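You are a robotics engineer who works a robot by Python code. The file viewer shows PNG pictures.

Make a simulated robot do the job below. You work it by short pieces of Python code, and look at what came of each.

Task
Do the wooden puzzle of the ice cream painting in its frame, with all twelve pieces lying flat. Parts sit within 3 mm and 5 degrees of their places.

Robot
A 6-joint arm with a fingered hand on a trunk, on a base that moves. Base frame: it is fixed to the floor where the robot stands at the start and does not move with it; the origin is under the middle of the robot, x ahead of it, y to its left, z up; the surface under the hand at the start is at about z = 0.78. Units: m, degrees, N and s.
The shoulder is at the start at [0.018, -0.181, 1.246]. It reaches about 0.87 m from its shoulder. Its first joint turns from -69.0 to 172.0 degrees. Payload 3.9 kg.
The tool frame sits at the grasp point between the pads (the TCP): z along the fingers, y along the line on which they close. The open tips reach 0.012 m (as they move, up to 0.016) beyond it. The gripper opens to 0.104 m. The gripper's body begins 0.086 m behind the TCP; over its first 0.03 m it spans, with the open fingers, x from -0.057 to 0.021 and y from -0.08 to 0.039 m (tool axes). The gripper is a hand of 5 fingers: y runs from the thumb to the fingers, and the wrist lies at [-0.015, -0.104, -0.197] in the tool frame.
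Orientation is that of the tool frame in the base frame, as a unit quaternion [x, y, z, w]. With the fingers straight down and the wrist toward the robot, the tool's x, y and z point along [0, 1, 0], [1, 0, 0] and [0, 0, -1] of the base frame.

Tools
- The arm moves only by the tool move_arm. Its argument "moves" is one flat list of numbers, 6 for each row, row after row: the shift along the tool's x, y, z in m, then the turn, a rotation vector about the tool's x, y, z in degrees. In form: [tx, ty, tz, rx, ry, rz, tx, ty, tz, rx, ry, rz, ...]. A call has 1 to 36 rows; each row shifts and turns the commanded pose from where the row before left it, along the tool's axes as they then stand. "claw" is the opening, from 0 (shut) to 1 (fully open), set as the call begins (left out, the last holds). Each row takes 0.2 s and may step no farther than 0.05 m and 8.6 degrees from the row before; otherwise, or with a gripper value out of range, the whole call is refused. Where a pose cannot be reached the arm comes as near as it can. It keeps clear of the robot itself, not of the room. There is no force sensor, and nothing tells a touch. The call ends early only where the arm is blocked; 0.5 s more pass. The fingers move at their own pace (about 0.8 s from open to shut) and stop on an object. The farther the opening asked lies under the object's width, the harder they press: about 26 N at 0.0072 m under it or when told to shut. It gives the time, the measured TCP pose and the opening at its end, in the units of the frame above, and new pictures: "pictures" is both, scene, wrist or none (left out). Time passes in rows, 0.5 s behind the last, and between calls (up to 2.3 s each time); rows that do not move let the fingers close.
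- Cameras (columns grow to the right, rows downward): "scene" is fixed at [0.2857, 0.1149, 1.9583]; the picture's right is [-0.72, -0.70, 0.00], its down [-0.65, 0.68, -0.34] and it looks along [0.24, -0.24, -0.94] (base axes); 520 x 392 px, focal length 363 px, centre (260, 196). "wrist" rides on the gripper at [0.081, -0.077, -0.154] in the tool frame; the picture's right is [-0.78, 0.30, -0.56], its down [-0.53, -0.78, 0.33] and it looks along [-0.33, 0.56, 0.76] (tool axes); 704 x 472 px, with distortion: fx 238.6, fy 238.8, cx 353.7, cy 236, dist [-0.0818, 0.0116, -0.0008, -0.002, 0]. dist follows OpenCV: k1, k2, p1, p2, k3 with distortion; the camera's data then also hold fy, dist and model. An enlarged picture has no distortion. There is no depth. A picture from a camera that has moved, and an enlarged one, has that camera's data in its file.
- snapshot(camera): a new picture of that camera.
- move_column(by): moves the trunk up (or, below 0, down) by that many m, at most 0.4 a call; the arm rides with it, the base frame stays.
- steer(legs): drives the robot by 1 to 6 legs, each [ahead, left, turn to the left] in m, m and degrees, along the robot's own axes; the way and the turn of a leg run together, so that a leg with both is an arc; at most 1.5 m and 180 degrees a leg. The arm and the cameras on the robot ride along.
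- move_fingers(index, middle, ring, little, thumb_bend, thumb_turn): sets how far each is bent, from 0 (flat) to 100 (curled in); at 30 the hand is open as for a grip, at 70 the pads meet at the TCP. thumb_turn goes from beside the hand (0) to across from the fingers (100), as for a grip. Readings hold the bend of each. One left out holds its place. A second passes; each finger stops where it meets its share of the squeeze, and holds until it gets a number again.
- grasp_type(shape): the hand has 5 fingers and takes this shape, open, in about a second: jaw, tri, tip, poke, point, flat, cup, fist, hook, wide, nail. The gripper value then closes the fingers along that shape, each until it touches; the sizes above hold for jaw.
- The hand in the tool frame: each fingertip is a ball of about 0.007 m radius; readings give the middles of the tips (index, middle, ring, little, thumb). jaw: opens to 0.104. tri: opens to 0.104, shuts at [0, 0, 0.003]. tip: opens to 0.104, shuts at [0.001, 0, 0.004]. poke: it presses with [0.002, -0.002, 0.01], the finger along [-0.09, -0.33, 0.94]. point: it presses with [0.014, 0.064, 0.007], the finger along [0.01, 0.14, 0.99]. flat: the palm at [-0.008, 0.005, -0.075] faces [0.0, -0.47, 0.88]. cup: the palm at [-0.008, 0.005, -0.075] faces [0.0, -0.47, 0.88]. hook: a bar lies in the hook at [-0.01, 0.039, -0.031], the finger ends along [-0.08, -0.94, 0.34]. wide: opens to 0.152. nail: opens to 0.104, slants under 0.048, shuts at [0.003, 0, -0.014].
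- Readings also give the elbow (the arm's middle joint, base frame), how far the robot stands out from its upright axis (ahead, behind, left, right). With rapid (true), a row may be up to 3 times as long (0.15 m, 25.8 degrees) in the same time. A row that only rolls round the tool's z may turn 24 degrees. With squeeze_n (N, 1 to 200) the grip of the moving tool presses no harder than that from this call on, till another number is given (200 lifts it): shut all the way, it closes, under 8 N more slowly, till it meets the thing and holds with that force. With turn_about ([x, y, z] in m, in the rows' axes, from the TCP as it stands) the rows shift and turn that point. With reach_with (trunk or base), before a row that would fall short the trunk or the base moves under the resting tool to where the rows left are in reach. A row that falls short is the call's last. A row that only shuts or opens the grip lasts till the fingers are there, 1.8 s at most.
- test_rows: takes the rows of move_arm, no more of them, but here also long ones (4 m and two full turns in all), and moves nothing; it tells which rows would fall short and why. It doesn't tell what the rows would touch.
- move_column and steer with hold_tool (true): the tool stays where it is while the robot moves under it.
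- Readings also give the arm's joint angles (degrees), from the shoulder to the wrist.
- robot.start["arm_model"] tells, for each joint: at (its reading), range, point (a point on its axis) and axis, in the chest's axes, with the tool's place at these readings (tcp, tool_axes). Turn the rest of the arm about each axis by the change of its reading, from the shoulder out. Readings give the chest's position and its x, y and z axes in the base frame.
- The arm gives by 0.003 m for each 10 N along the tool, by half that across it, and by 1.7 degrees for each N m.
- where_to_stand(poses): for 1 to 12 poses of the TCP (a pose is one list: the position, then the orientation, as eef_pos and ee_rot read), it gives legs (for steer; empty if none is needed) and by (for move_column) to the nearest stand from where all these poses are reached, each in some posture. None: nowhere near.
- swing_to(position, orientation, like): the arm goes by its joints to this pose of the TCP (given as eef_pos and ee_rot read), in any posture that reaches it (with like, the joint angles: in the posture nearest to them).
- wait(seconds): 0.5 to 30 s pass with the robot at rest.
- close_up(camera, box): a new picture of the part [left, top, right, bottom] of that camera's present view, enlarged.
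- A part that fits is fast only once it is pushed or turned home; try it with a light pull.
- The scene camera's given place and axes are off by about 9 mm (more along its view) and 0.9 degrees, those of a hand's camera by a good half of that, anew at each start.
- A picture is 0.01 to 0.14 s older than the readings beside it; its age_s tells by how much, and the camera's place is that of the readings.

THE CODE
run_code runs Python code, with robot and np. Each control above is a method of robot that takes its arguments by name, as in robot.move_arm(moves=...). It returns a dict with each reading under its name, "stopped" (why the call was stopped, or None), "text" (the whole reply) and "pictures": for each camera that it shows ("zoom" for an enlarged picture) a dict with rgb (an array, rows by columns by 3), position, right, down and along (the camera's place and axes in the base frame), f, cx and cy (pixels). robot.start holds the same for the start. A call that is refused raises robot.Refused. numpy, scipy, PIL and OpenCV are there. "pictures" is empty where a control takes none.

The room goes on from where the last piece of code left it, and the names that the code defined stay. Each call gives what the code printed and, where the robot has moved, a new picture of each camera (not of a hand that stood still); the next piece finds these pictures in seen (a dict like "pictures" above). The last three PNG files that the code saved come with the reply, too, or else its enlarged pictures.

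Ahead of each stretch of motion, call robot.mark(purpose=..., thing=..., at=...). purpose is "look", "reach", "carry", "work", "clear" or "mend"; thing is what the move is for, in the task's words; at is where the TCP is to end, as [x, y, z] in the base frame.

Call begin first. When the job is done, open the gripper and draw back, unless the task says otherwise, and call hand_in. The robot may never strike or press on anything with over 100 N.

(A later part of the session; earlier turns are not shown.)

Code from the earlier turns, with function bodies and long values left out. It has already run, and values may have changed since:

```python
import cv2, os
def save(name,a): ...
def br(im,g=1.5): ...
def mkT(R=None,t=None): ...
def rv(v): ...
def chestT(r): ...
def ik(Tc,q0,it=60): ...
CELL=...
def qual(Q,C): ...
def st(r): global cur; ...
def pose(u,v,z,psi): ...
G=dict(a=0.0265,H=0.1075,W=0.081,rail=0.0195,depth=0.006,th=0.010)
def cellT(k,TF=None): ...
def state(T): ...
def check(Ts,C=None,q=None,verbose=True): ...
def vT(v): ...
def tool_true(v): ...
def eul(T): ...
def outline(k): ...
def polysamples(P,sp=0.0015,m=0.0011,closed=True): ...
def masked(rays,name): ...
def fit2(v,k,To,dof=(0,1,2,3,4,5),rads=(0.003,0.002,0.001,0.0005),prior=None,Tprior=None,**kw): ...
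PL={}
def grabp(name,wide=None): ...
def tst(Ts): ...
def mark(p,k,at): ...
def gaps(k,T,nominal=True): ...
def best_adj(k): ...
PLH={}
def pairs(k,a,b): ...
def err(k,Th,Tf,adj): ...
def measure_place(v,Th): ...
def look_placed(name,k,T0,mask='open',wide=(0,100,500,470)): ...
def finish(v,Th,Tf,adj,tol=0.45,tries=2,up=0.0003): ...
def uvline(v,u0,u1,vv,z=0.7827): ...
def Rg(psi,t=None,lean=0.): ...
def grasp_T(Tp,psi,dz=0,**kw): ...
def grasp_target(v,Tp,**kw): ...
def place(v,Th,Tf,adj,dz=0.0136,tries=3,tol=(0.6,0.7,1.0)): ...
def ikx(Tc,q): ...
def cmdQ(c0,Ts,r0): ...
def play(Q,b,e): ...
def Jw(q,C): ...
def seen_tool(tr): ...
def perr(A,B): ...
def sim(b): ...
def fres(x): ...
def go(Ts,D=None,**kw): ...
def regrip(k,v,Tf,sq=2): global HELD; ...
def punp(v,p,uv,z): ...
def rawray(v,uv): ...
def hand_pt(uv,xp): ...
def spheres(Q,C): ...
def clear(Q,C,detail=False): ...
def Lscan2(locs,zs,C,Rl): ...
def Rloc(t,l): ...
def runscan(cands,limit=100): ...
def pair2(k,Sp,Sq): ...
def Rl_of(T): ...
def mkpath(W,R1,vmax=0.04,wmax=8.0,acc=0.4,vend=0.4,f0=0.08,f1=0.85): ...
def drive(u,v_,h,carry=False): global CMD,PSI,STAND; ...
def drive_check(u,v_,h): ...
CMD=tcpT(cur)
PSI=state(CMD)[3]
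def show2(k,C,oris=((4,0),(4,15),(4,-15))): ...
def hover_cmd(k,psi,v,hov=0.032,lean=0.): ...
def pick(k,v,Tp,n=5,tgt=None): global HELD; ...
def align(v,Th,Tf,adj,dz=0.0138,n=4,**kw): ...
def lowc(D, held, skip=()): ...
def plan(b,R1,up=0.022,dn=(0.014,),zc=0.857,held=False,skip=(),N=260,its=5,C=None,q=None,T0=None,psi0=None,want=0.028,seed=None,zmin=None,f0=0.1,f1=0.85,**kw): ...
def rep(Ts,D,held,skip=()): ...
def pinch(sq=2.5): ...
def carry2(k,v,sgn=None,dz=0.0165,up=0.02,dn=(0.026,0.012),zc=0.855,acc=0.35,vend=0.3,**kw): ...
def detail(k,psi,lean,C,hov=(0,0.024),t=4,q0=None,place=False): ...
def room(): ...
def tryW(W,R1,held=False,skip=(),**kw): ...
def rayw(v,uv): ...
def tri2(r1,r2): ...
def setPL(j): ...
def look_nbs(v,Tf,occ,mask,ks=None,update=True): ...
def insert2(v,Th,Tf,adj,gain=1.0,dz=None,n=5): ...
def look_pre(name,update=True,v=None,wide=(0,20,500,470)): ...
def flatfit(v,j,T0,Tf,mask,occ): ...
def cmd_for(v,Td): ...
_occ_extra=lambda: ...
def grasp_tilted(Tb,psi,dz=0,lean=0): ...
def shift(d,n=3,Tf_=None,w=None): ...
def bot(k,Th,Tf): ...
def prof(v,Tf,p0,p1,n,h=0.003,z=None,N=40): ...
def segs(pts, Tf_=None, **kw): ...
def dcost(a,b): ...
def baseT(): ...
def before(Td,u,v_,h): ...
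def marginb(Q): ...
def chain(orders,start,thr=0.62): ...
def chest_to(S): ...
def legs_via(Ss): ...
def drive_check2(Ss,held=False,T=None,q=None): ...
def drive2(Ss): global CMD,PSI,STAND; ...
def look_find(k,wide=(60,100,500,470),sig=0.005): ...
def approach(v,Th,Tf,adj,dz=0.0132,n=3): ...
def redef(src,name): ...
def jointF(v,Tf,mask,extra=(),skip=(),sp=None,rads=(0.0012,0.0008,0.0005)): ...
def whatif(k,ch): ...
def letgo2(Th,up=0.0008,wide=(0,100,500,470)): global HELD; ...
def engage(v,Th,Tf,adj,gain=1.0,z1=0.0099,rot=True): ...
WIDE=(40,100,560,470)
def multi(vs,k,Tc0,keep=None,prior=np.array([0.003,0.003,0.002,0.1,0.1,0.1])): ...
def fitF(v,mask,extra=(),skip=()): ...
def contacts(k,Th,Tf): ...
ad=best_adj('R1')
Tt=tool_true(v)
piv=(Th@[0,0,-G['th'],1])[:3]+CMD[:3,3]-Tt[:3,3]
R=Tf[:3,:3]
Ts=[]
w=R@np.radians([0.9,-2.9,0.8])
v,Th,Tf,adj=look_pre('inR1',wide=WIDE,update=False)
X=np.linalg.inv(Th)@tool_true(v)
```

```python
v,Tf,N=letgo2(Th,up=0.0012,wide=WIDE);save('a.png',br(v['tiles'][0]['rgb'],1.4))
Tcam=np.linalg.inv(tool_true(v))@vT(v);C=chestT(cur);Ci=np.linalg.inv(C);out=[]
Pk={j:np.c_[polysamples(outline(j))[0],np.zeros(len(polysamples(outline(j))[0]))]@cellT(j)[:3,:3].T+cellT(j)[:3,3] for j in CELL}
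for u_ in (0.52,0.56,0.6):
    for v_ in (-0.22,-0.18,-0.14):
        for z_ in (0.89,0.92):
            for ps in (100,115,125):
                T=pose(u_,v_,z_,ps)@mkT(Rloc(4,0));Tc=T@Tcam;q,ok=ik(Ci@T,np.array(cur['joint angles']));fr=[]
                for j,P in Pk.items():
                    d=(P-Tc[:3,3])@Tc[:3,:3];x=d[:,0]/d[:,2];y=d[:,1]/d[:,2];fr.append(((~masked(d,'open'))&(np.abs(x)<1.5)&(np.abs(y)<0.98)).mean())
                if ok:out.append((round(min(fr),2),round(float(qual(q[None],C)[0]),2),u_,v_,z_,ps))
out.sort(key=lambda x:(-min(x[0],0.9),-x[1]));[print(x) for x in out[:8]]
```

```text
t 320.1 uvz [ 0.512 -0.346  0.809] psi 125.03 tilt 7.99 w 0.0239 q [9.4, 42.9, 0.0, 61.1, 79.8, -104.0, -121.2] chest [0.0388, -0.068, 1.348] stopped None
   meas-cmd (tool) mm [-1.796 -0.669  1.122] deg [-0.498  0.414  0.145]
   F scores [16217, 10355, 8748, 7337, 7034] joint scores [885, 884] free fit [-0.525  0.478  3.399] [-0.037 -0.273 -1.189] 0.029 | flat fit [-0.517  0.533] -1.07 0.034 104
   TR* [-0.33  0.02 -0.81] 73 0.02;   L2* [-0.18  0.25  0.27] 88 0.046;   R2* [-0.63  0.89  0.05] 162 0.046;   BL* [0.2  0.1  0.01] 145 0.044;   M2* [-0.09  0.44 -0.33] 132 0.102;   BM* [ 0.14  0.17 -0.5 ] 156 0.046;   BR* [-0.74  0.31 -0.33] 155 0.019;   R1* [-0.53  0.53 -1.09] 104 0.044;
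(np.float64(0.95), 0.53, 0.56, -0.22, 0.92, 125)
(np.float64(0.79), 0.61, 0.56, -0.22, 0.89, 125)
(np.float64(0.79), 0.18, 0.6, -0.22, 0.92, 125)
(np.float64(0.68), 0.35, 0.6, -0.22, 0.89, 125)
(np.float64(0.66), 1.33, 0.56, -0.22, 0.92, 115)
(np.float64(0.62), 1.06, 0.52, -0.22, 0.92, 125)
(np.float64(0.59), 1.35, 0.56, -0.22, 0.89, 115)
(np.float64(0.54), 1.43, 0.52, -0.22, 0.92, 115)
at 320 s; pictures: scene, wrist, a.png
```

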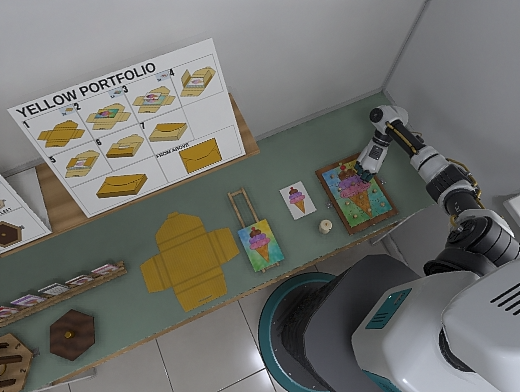

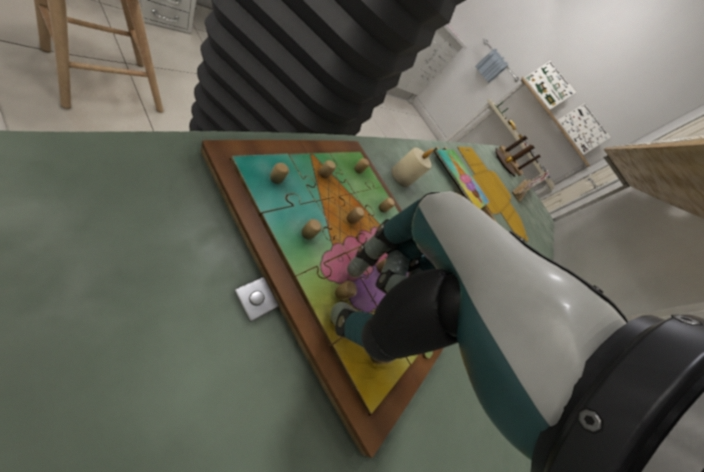

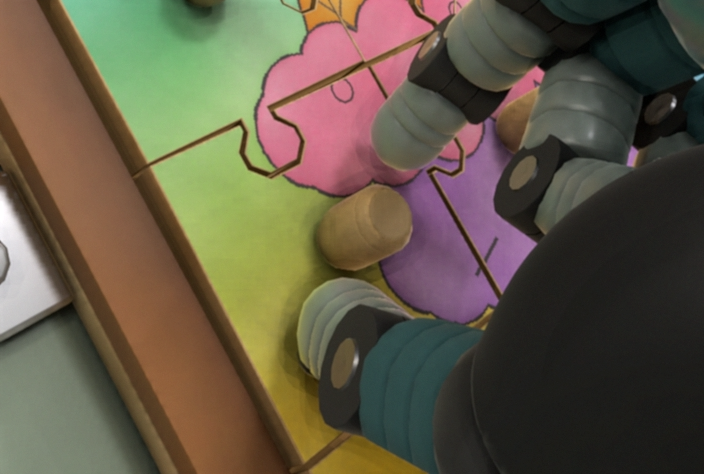

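```python
print(state(CMD), PSI if 'PSI' in globals() else None)
```

```text
[  0.51   -0.347   0.81  125.195] 122.99809659481832
at 320 s; pictures: none, as the robot has not moved
```

```python
a=state(CMD);a[3]=PSI
W=[a+[0,0,0.025,0],a+[0,0,0.06,0],np.array([0.525,-0.31,0.905,121]),np.array([0.56,-0.22,0.92,119])]
Ts,D,Q=tryW(W,Rloc(4,0)); tst(Ts)
print(np.round(D,3))
```

```text
n 9 ik True margin 11.0 sig 0.048 maxstep 8.3 {'table': 0.053} qend [  11.   42.    0.   90.   84. -103.  -87.]
    {'TR': 0.014, 'M1': 0.015, 'R1': -0.015, 'R2': 0.015, 'frame': 0.0}
every row is in reach
[[  0.51   -0.347   0.822 124.3  ]
 [  0.511  -0.345   0.849 123.035]
 [  0.517  -0.33    0.881 122.113]
 [  0.528  -0.302   0.899 121.088]
 [  0.538  -0.276   0.908 120.336]
 [  0.547  -0.254   0.914 119.782]
 [  0.553  -0.237   0.917 119.384]
 [  0.558  -0.226   0.919 119.125]
 [  0.56   -0.22    0.92  119.   ]]
at 320 s; pictures: scene, wrist
```

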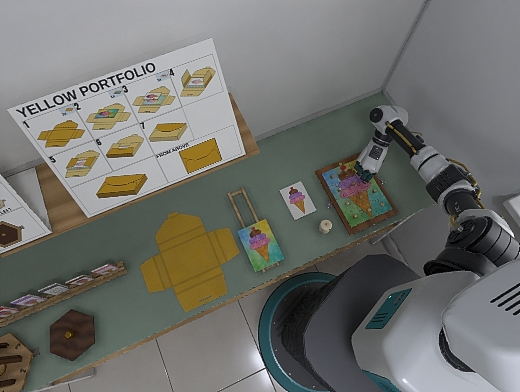

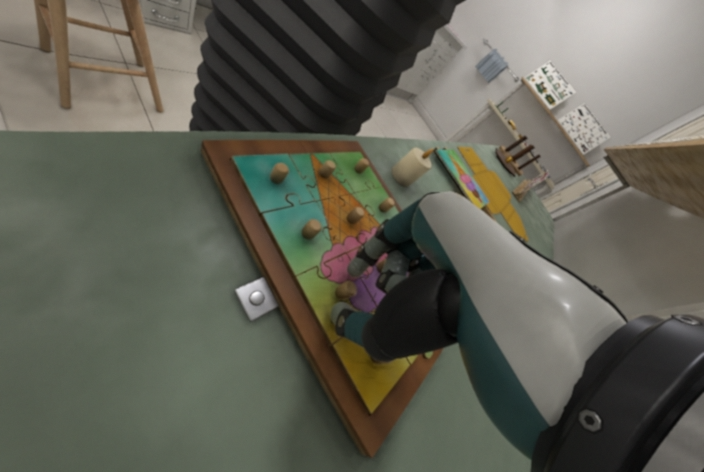

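```python
mark('clear','R1',Ts[-1][:3,3]); r=go(Ts,D)
print(r['stopped'])
```

```text
t 322.3 uvz [ 0.561 -0.219  0.92 ] psi 119.24 tilt 4.54 w 0.0241 q [11.6, 41.4, 0.0, 90.5, 83.7, -103.7, -86.6] chest [0.0387, -0.0673, 1.347] stopped None
   meas-cmd (tool) mm [-1.445  0.65   0.446] deg [-0.514  0.497 -0.244]
None
at 322 s; pictures: scene, wrist
```

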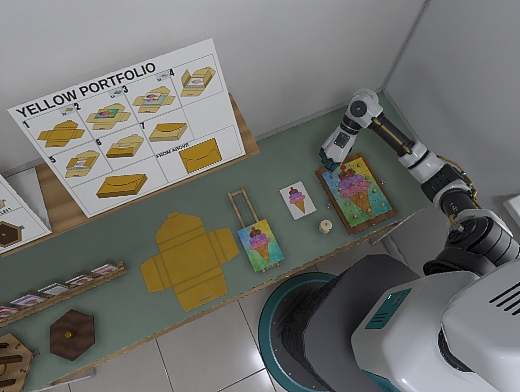

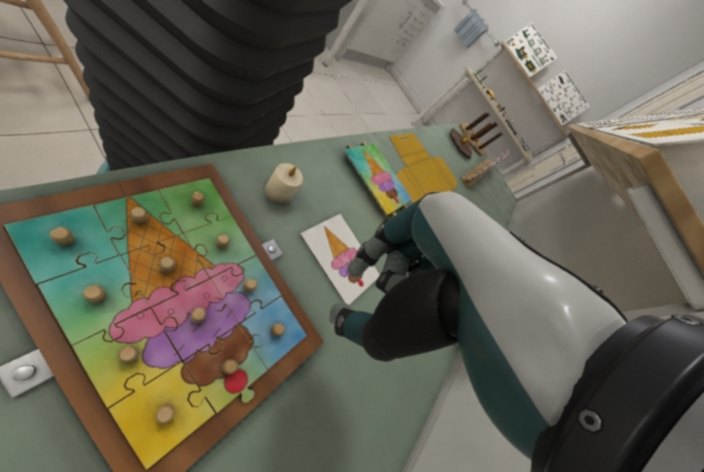

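```python
v=grabp('final',(0,120,380,472)); Tf=fitF(v,'open')[0]
o=look_nbs(v,Tf,[(j,Tf@PL[j]) for j in PL],'open',update=False)
occ=[(j,Tf@PL[j]) for j in PL]
for j in o:
    T,M,r_,sd=fit2(v,j,o[j][0],mask='open',occ=occ,rads=(0.0009,0.0005))
    E=np.linalg.inv(cellT(j,Tf))@T
    print(j,(E[:3,3]*1000).round(2),np.round(eul(E),2),len(r_),None if sd is None else sd.round(2))
z=robot.close_up(camera='wrist',box=[0,150,345,472])['pictures']['zoom']['rgb'];save('a.png',z)
z=robot.close_up(camera='scene',box=[300,140,410,240])['pictures']['zoom']['rgb'];save('b.png',z)
s0=robot.start['pictures']['scene']['rgb'];s1=robot.snapshot(camera='scene')['pictures']['scene']['rgb']
save('c.png',cv2.resize(np.concatenate([s0,s1],axis=0),None,fx=1.6,fy=1.6,interpolation=cv2.INTER_CUBIC))
```

```text
F scores [28521, 27483, 18351, 15430, 15105] joint scores [1460, 1461]    TR* [-0.3  -0.03 -0.9 ] 155 0.079;   L1* [-0.    0.38 -0.14] 163 0.039;   L2* [-0.23  0.22  0.19] 160 0.023;   R2* [-0.73  0.85  0.06] 161 0.04;   BL* [0.12 0.06 0.08] 155 0.026;   TM* [ 0.8   0.14 -0.1 ] 169 0.089;   M2* [-0.14  0.46 -0.34] 163 0.052;   BM* [ 0.05  0.12 -0.62] 158 0.044;   BR* [-0.84  0.29 -0.39] 155 0.028;   TL* [ 0.45 -0.3   0.17] 153 0.041;   M1* [ 0.3   0.84 -0.36] 170 0.035;   R1* [-0.63  0.45 -1.25] 162 0.081;
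TR [-0.25 -0.04  3.23] [-0.17  1.14 -0.98] 155 [0.03 0.04 0.23 0.45 0.4  0.07]
L1 [0.03 0.21 3.93] [-0.57 -0.22 -0.16] 163 [0.03 0.07 0.23 0.19 0.27 0.07]
L2 [-0.22  0.21  3.33] [-0.01  0.05  0.2 ] 160 [0.07 0.08 0.25 0.18 0.18 0.06]
R2 [-0.77  0.83  3.12] [ 0.1  -0.22  0.03] 162 [0.06 0.03 0.24 0.3  0.21 0.06]
BL [-0.04  0.16  2.98] [0.3  0.05 0.04] 155 [0.12 0.08 0.26 0.16 0.13 0.06]
TM [0.7  0.21 3.15] [-1.09 -1.64 -0.31] 163 [0.03 0.03 0.29 0.38 0.51 0.06]
M2 [-0.07  0.45  3.57] [-0.54 -0.14 -0.24] 160 [0.06 0.04 0.24 0.28 0.23 0.07]
BM [0.   0.13 3.28] [ 0.1  -0.19 -0.66] 159 [0.12 0.03 0.25 0.19 0.15 0.07]
BR [-0.75  0.3   3.51] [ 0.19 -0.13 -0.43] 155 [0.1  0.03 0.21 0.2  0.13 0.07]
TL [ 0.38 -0.43  3.78] [-0.39 -0.07  0.13] 152 [0.03 0.07 0.22 0.19 0.26 0.07]
M1 [0.3  0.83 3.42] [-0.33 -0.03 -0.33] 171 [0.03 0.03 0.22 0.41 0.44 0.06]
R1 [-0.56  0.43  3.34] [ 0.21  1.21 -1.26] 163 [0.03 0.03 0.22 0.55 0.55 0.07]
at 322 s; pictures: a.png, b.png, c.png
```

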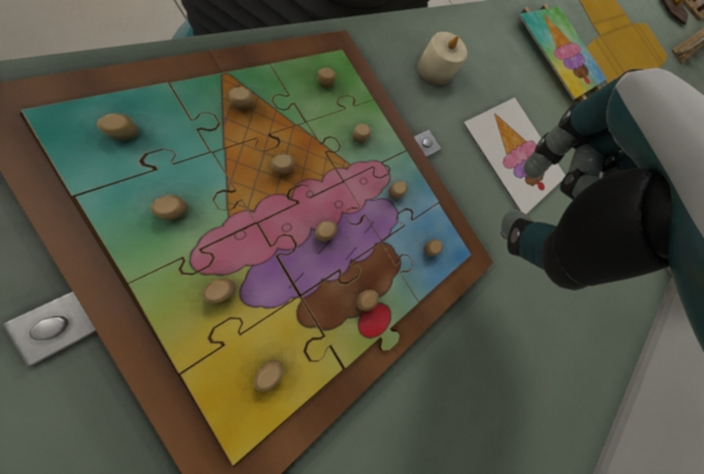

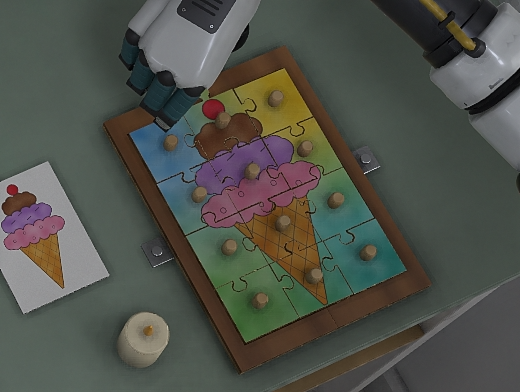

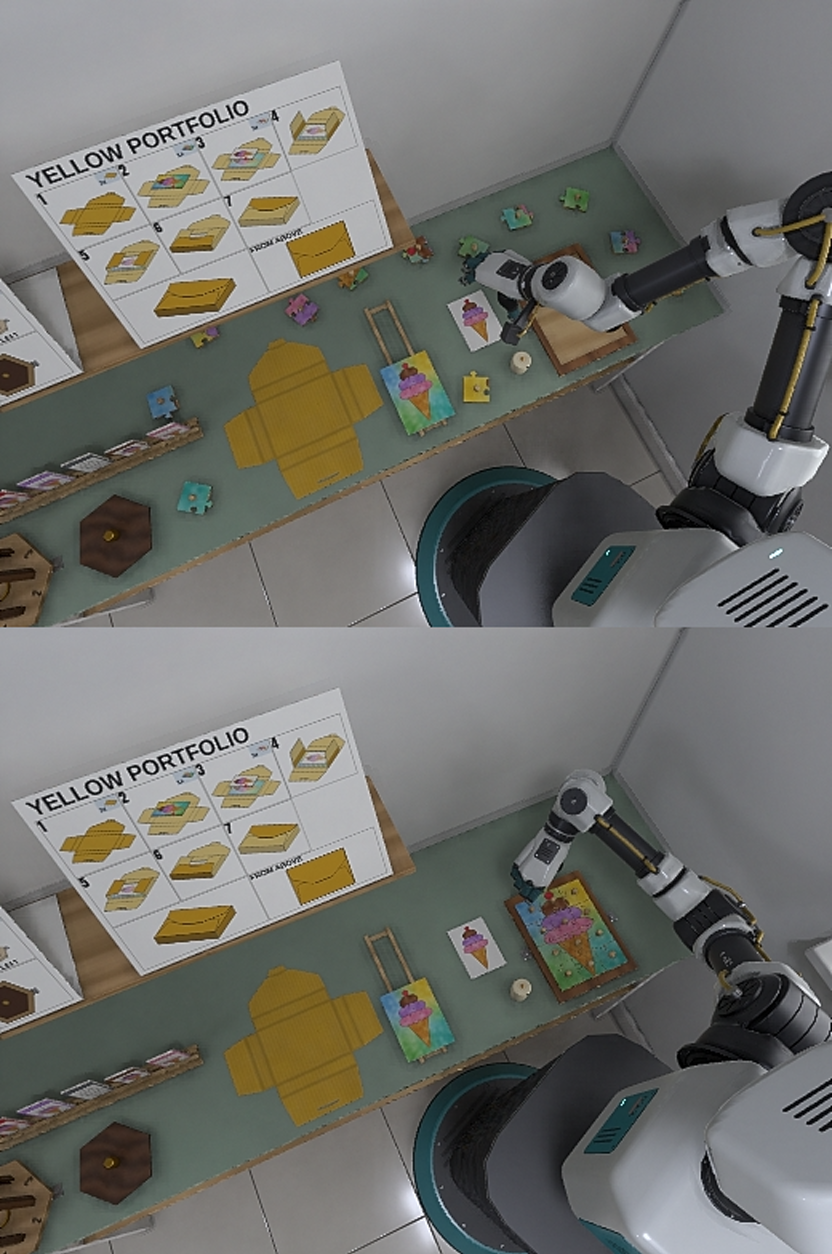

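```python
a=state(CMD);a[3]=PSI
W=[a+[0,0.005,0.02,-1],a+[0,0.01,0.045,-2]]
Ts,D,Q=tryW(W,Rloc(4,0))
if tst(Ts):
    mark('clear','R1',Ts[-1][:3,3]); r=go(Ts,D,claw=1.0); print(r['stopped'])
z=robot.close_up(camera='scene',box=[300,140,410,240])['pictures']['zoom']['rgb'];save('a.png',z)
```

```text
n 4 ik True margin 11.3 sig 0.068 maxstep 3.3 {} qend [  11.   46.    0.   97.   89. -102.  -79.]
    {}
every row is in reach
t 323.5 uvz [ 0.561 -0.209  0.964] psi 117.07 tilt 4.27 w 0.0929 q [11.5, 45.9, 0.0, 97.9, 89.4, -102.2, -77.9] chest [0.0385, -0.0674, 1.347] stopped None
   meas-cmd (tool) mm [-1.83   0.593  0.843] deg [-0.259  0.238 -0.071]
None
at 324 s; pictures: scene, wrist, a.png
```

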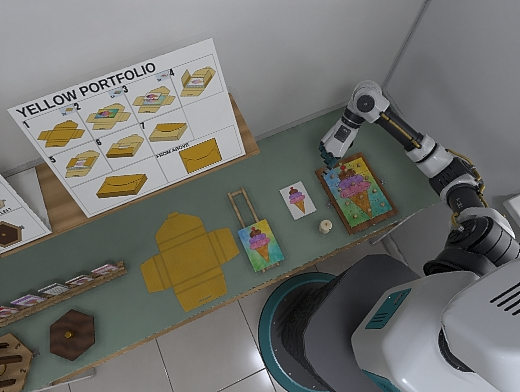

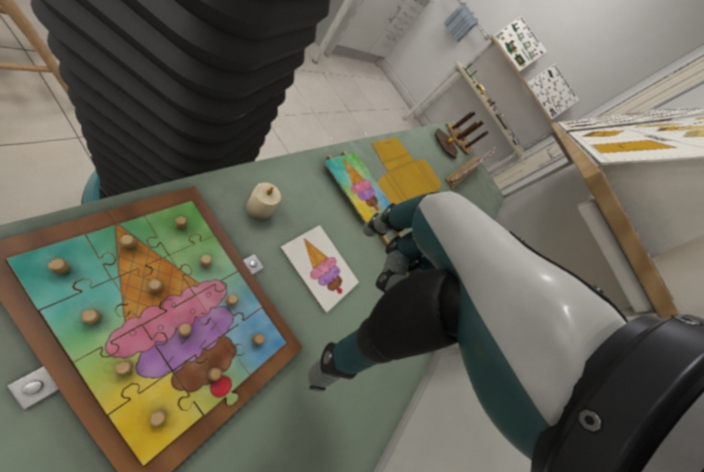

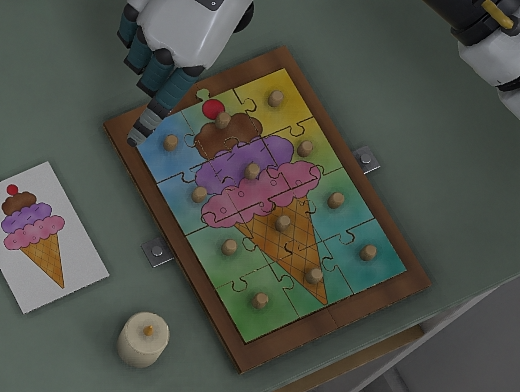

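Request:
hand_in()

```text
Handed in.
```

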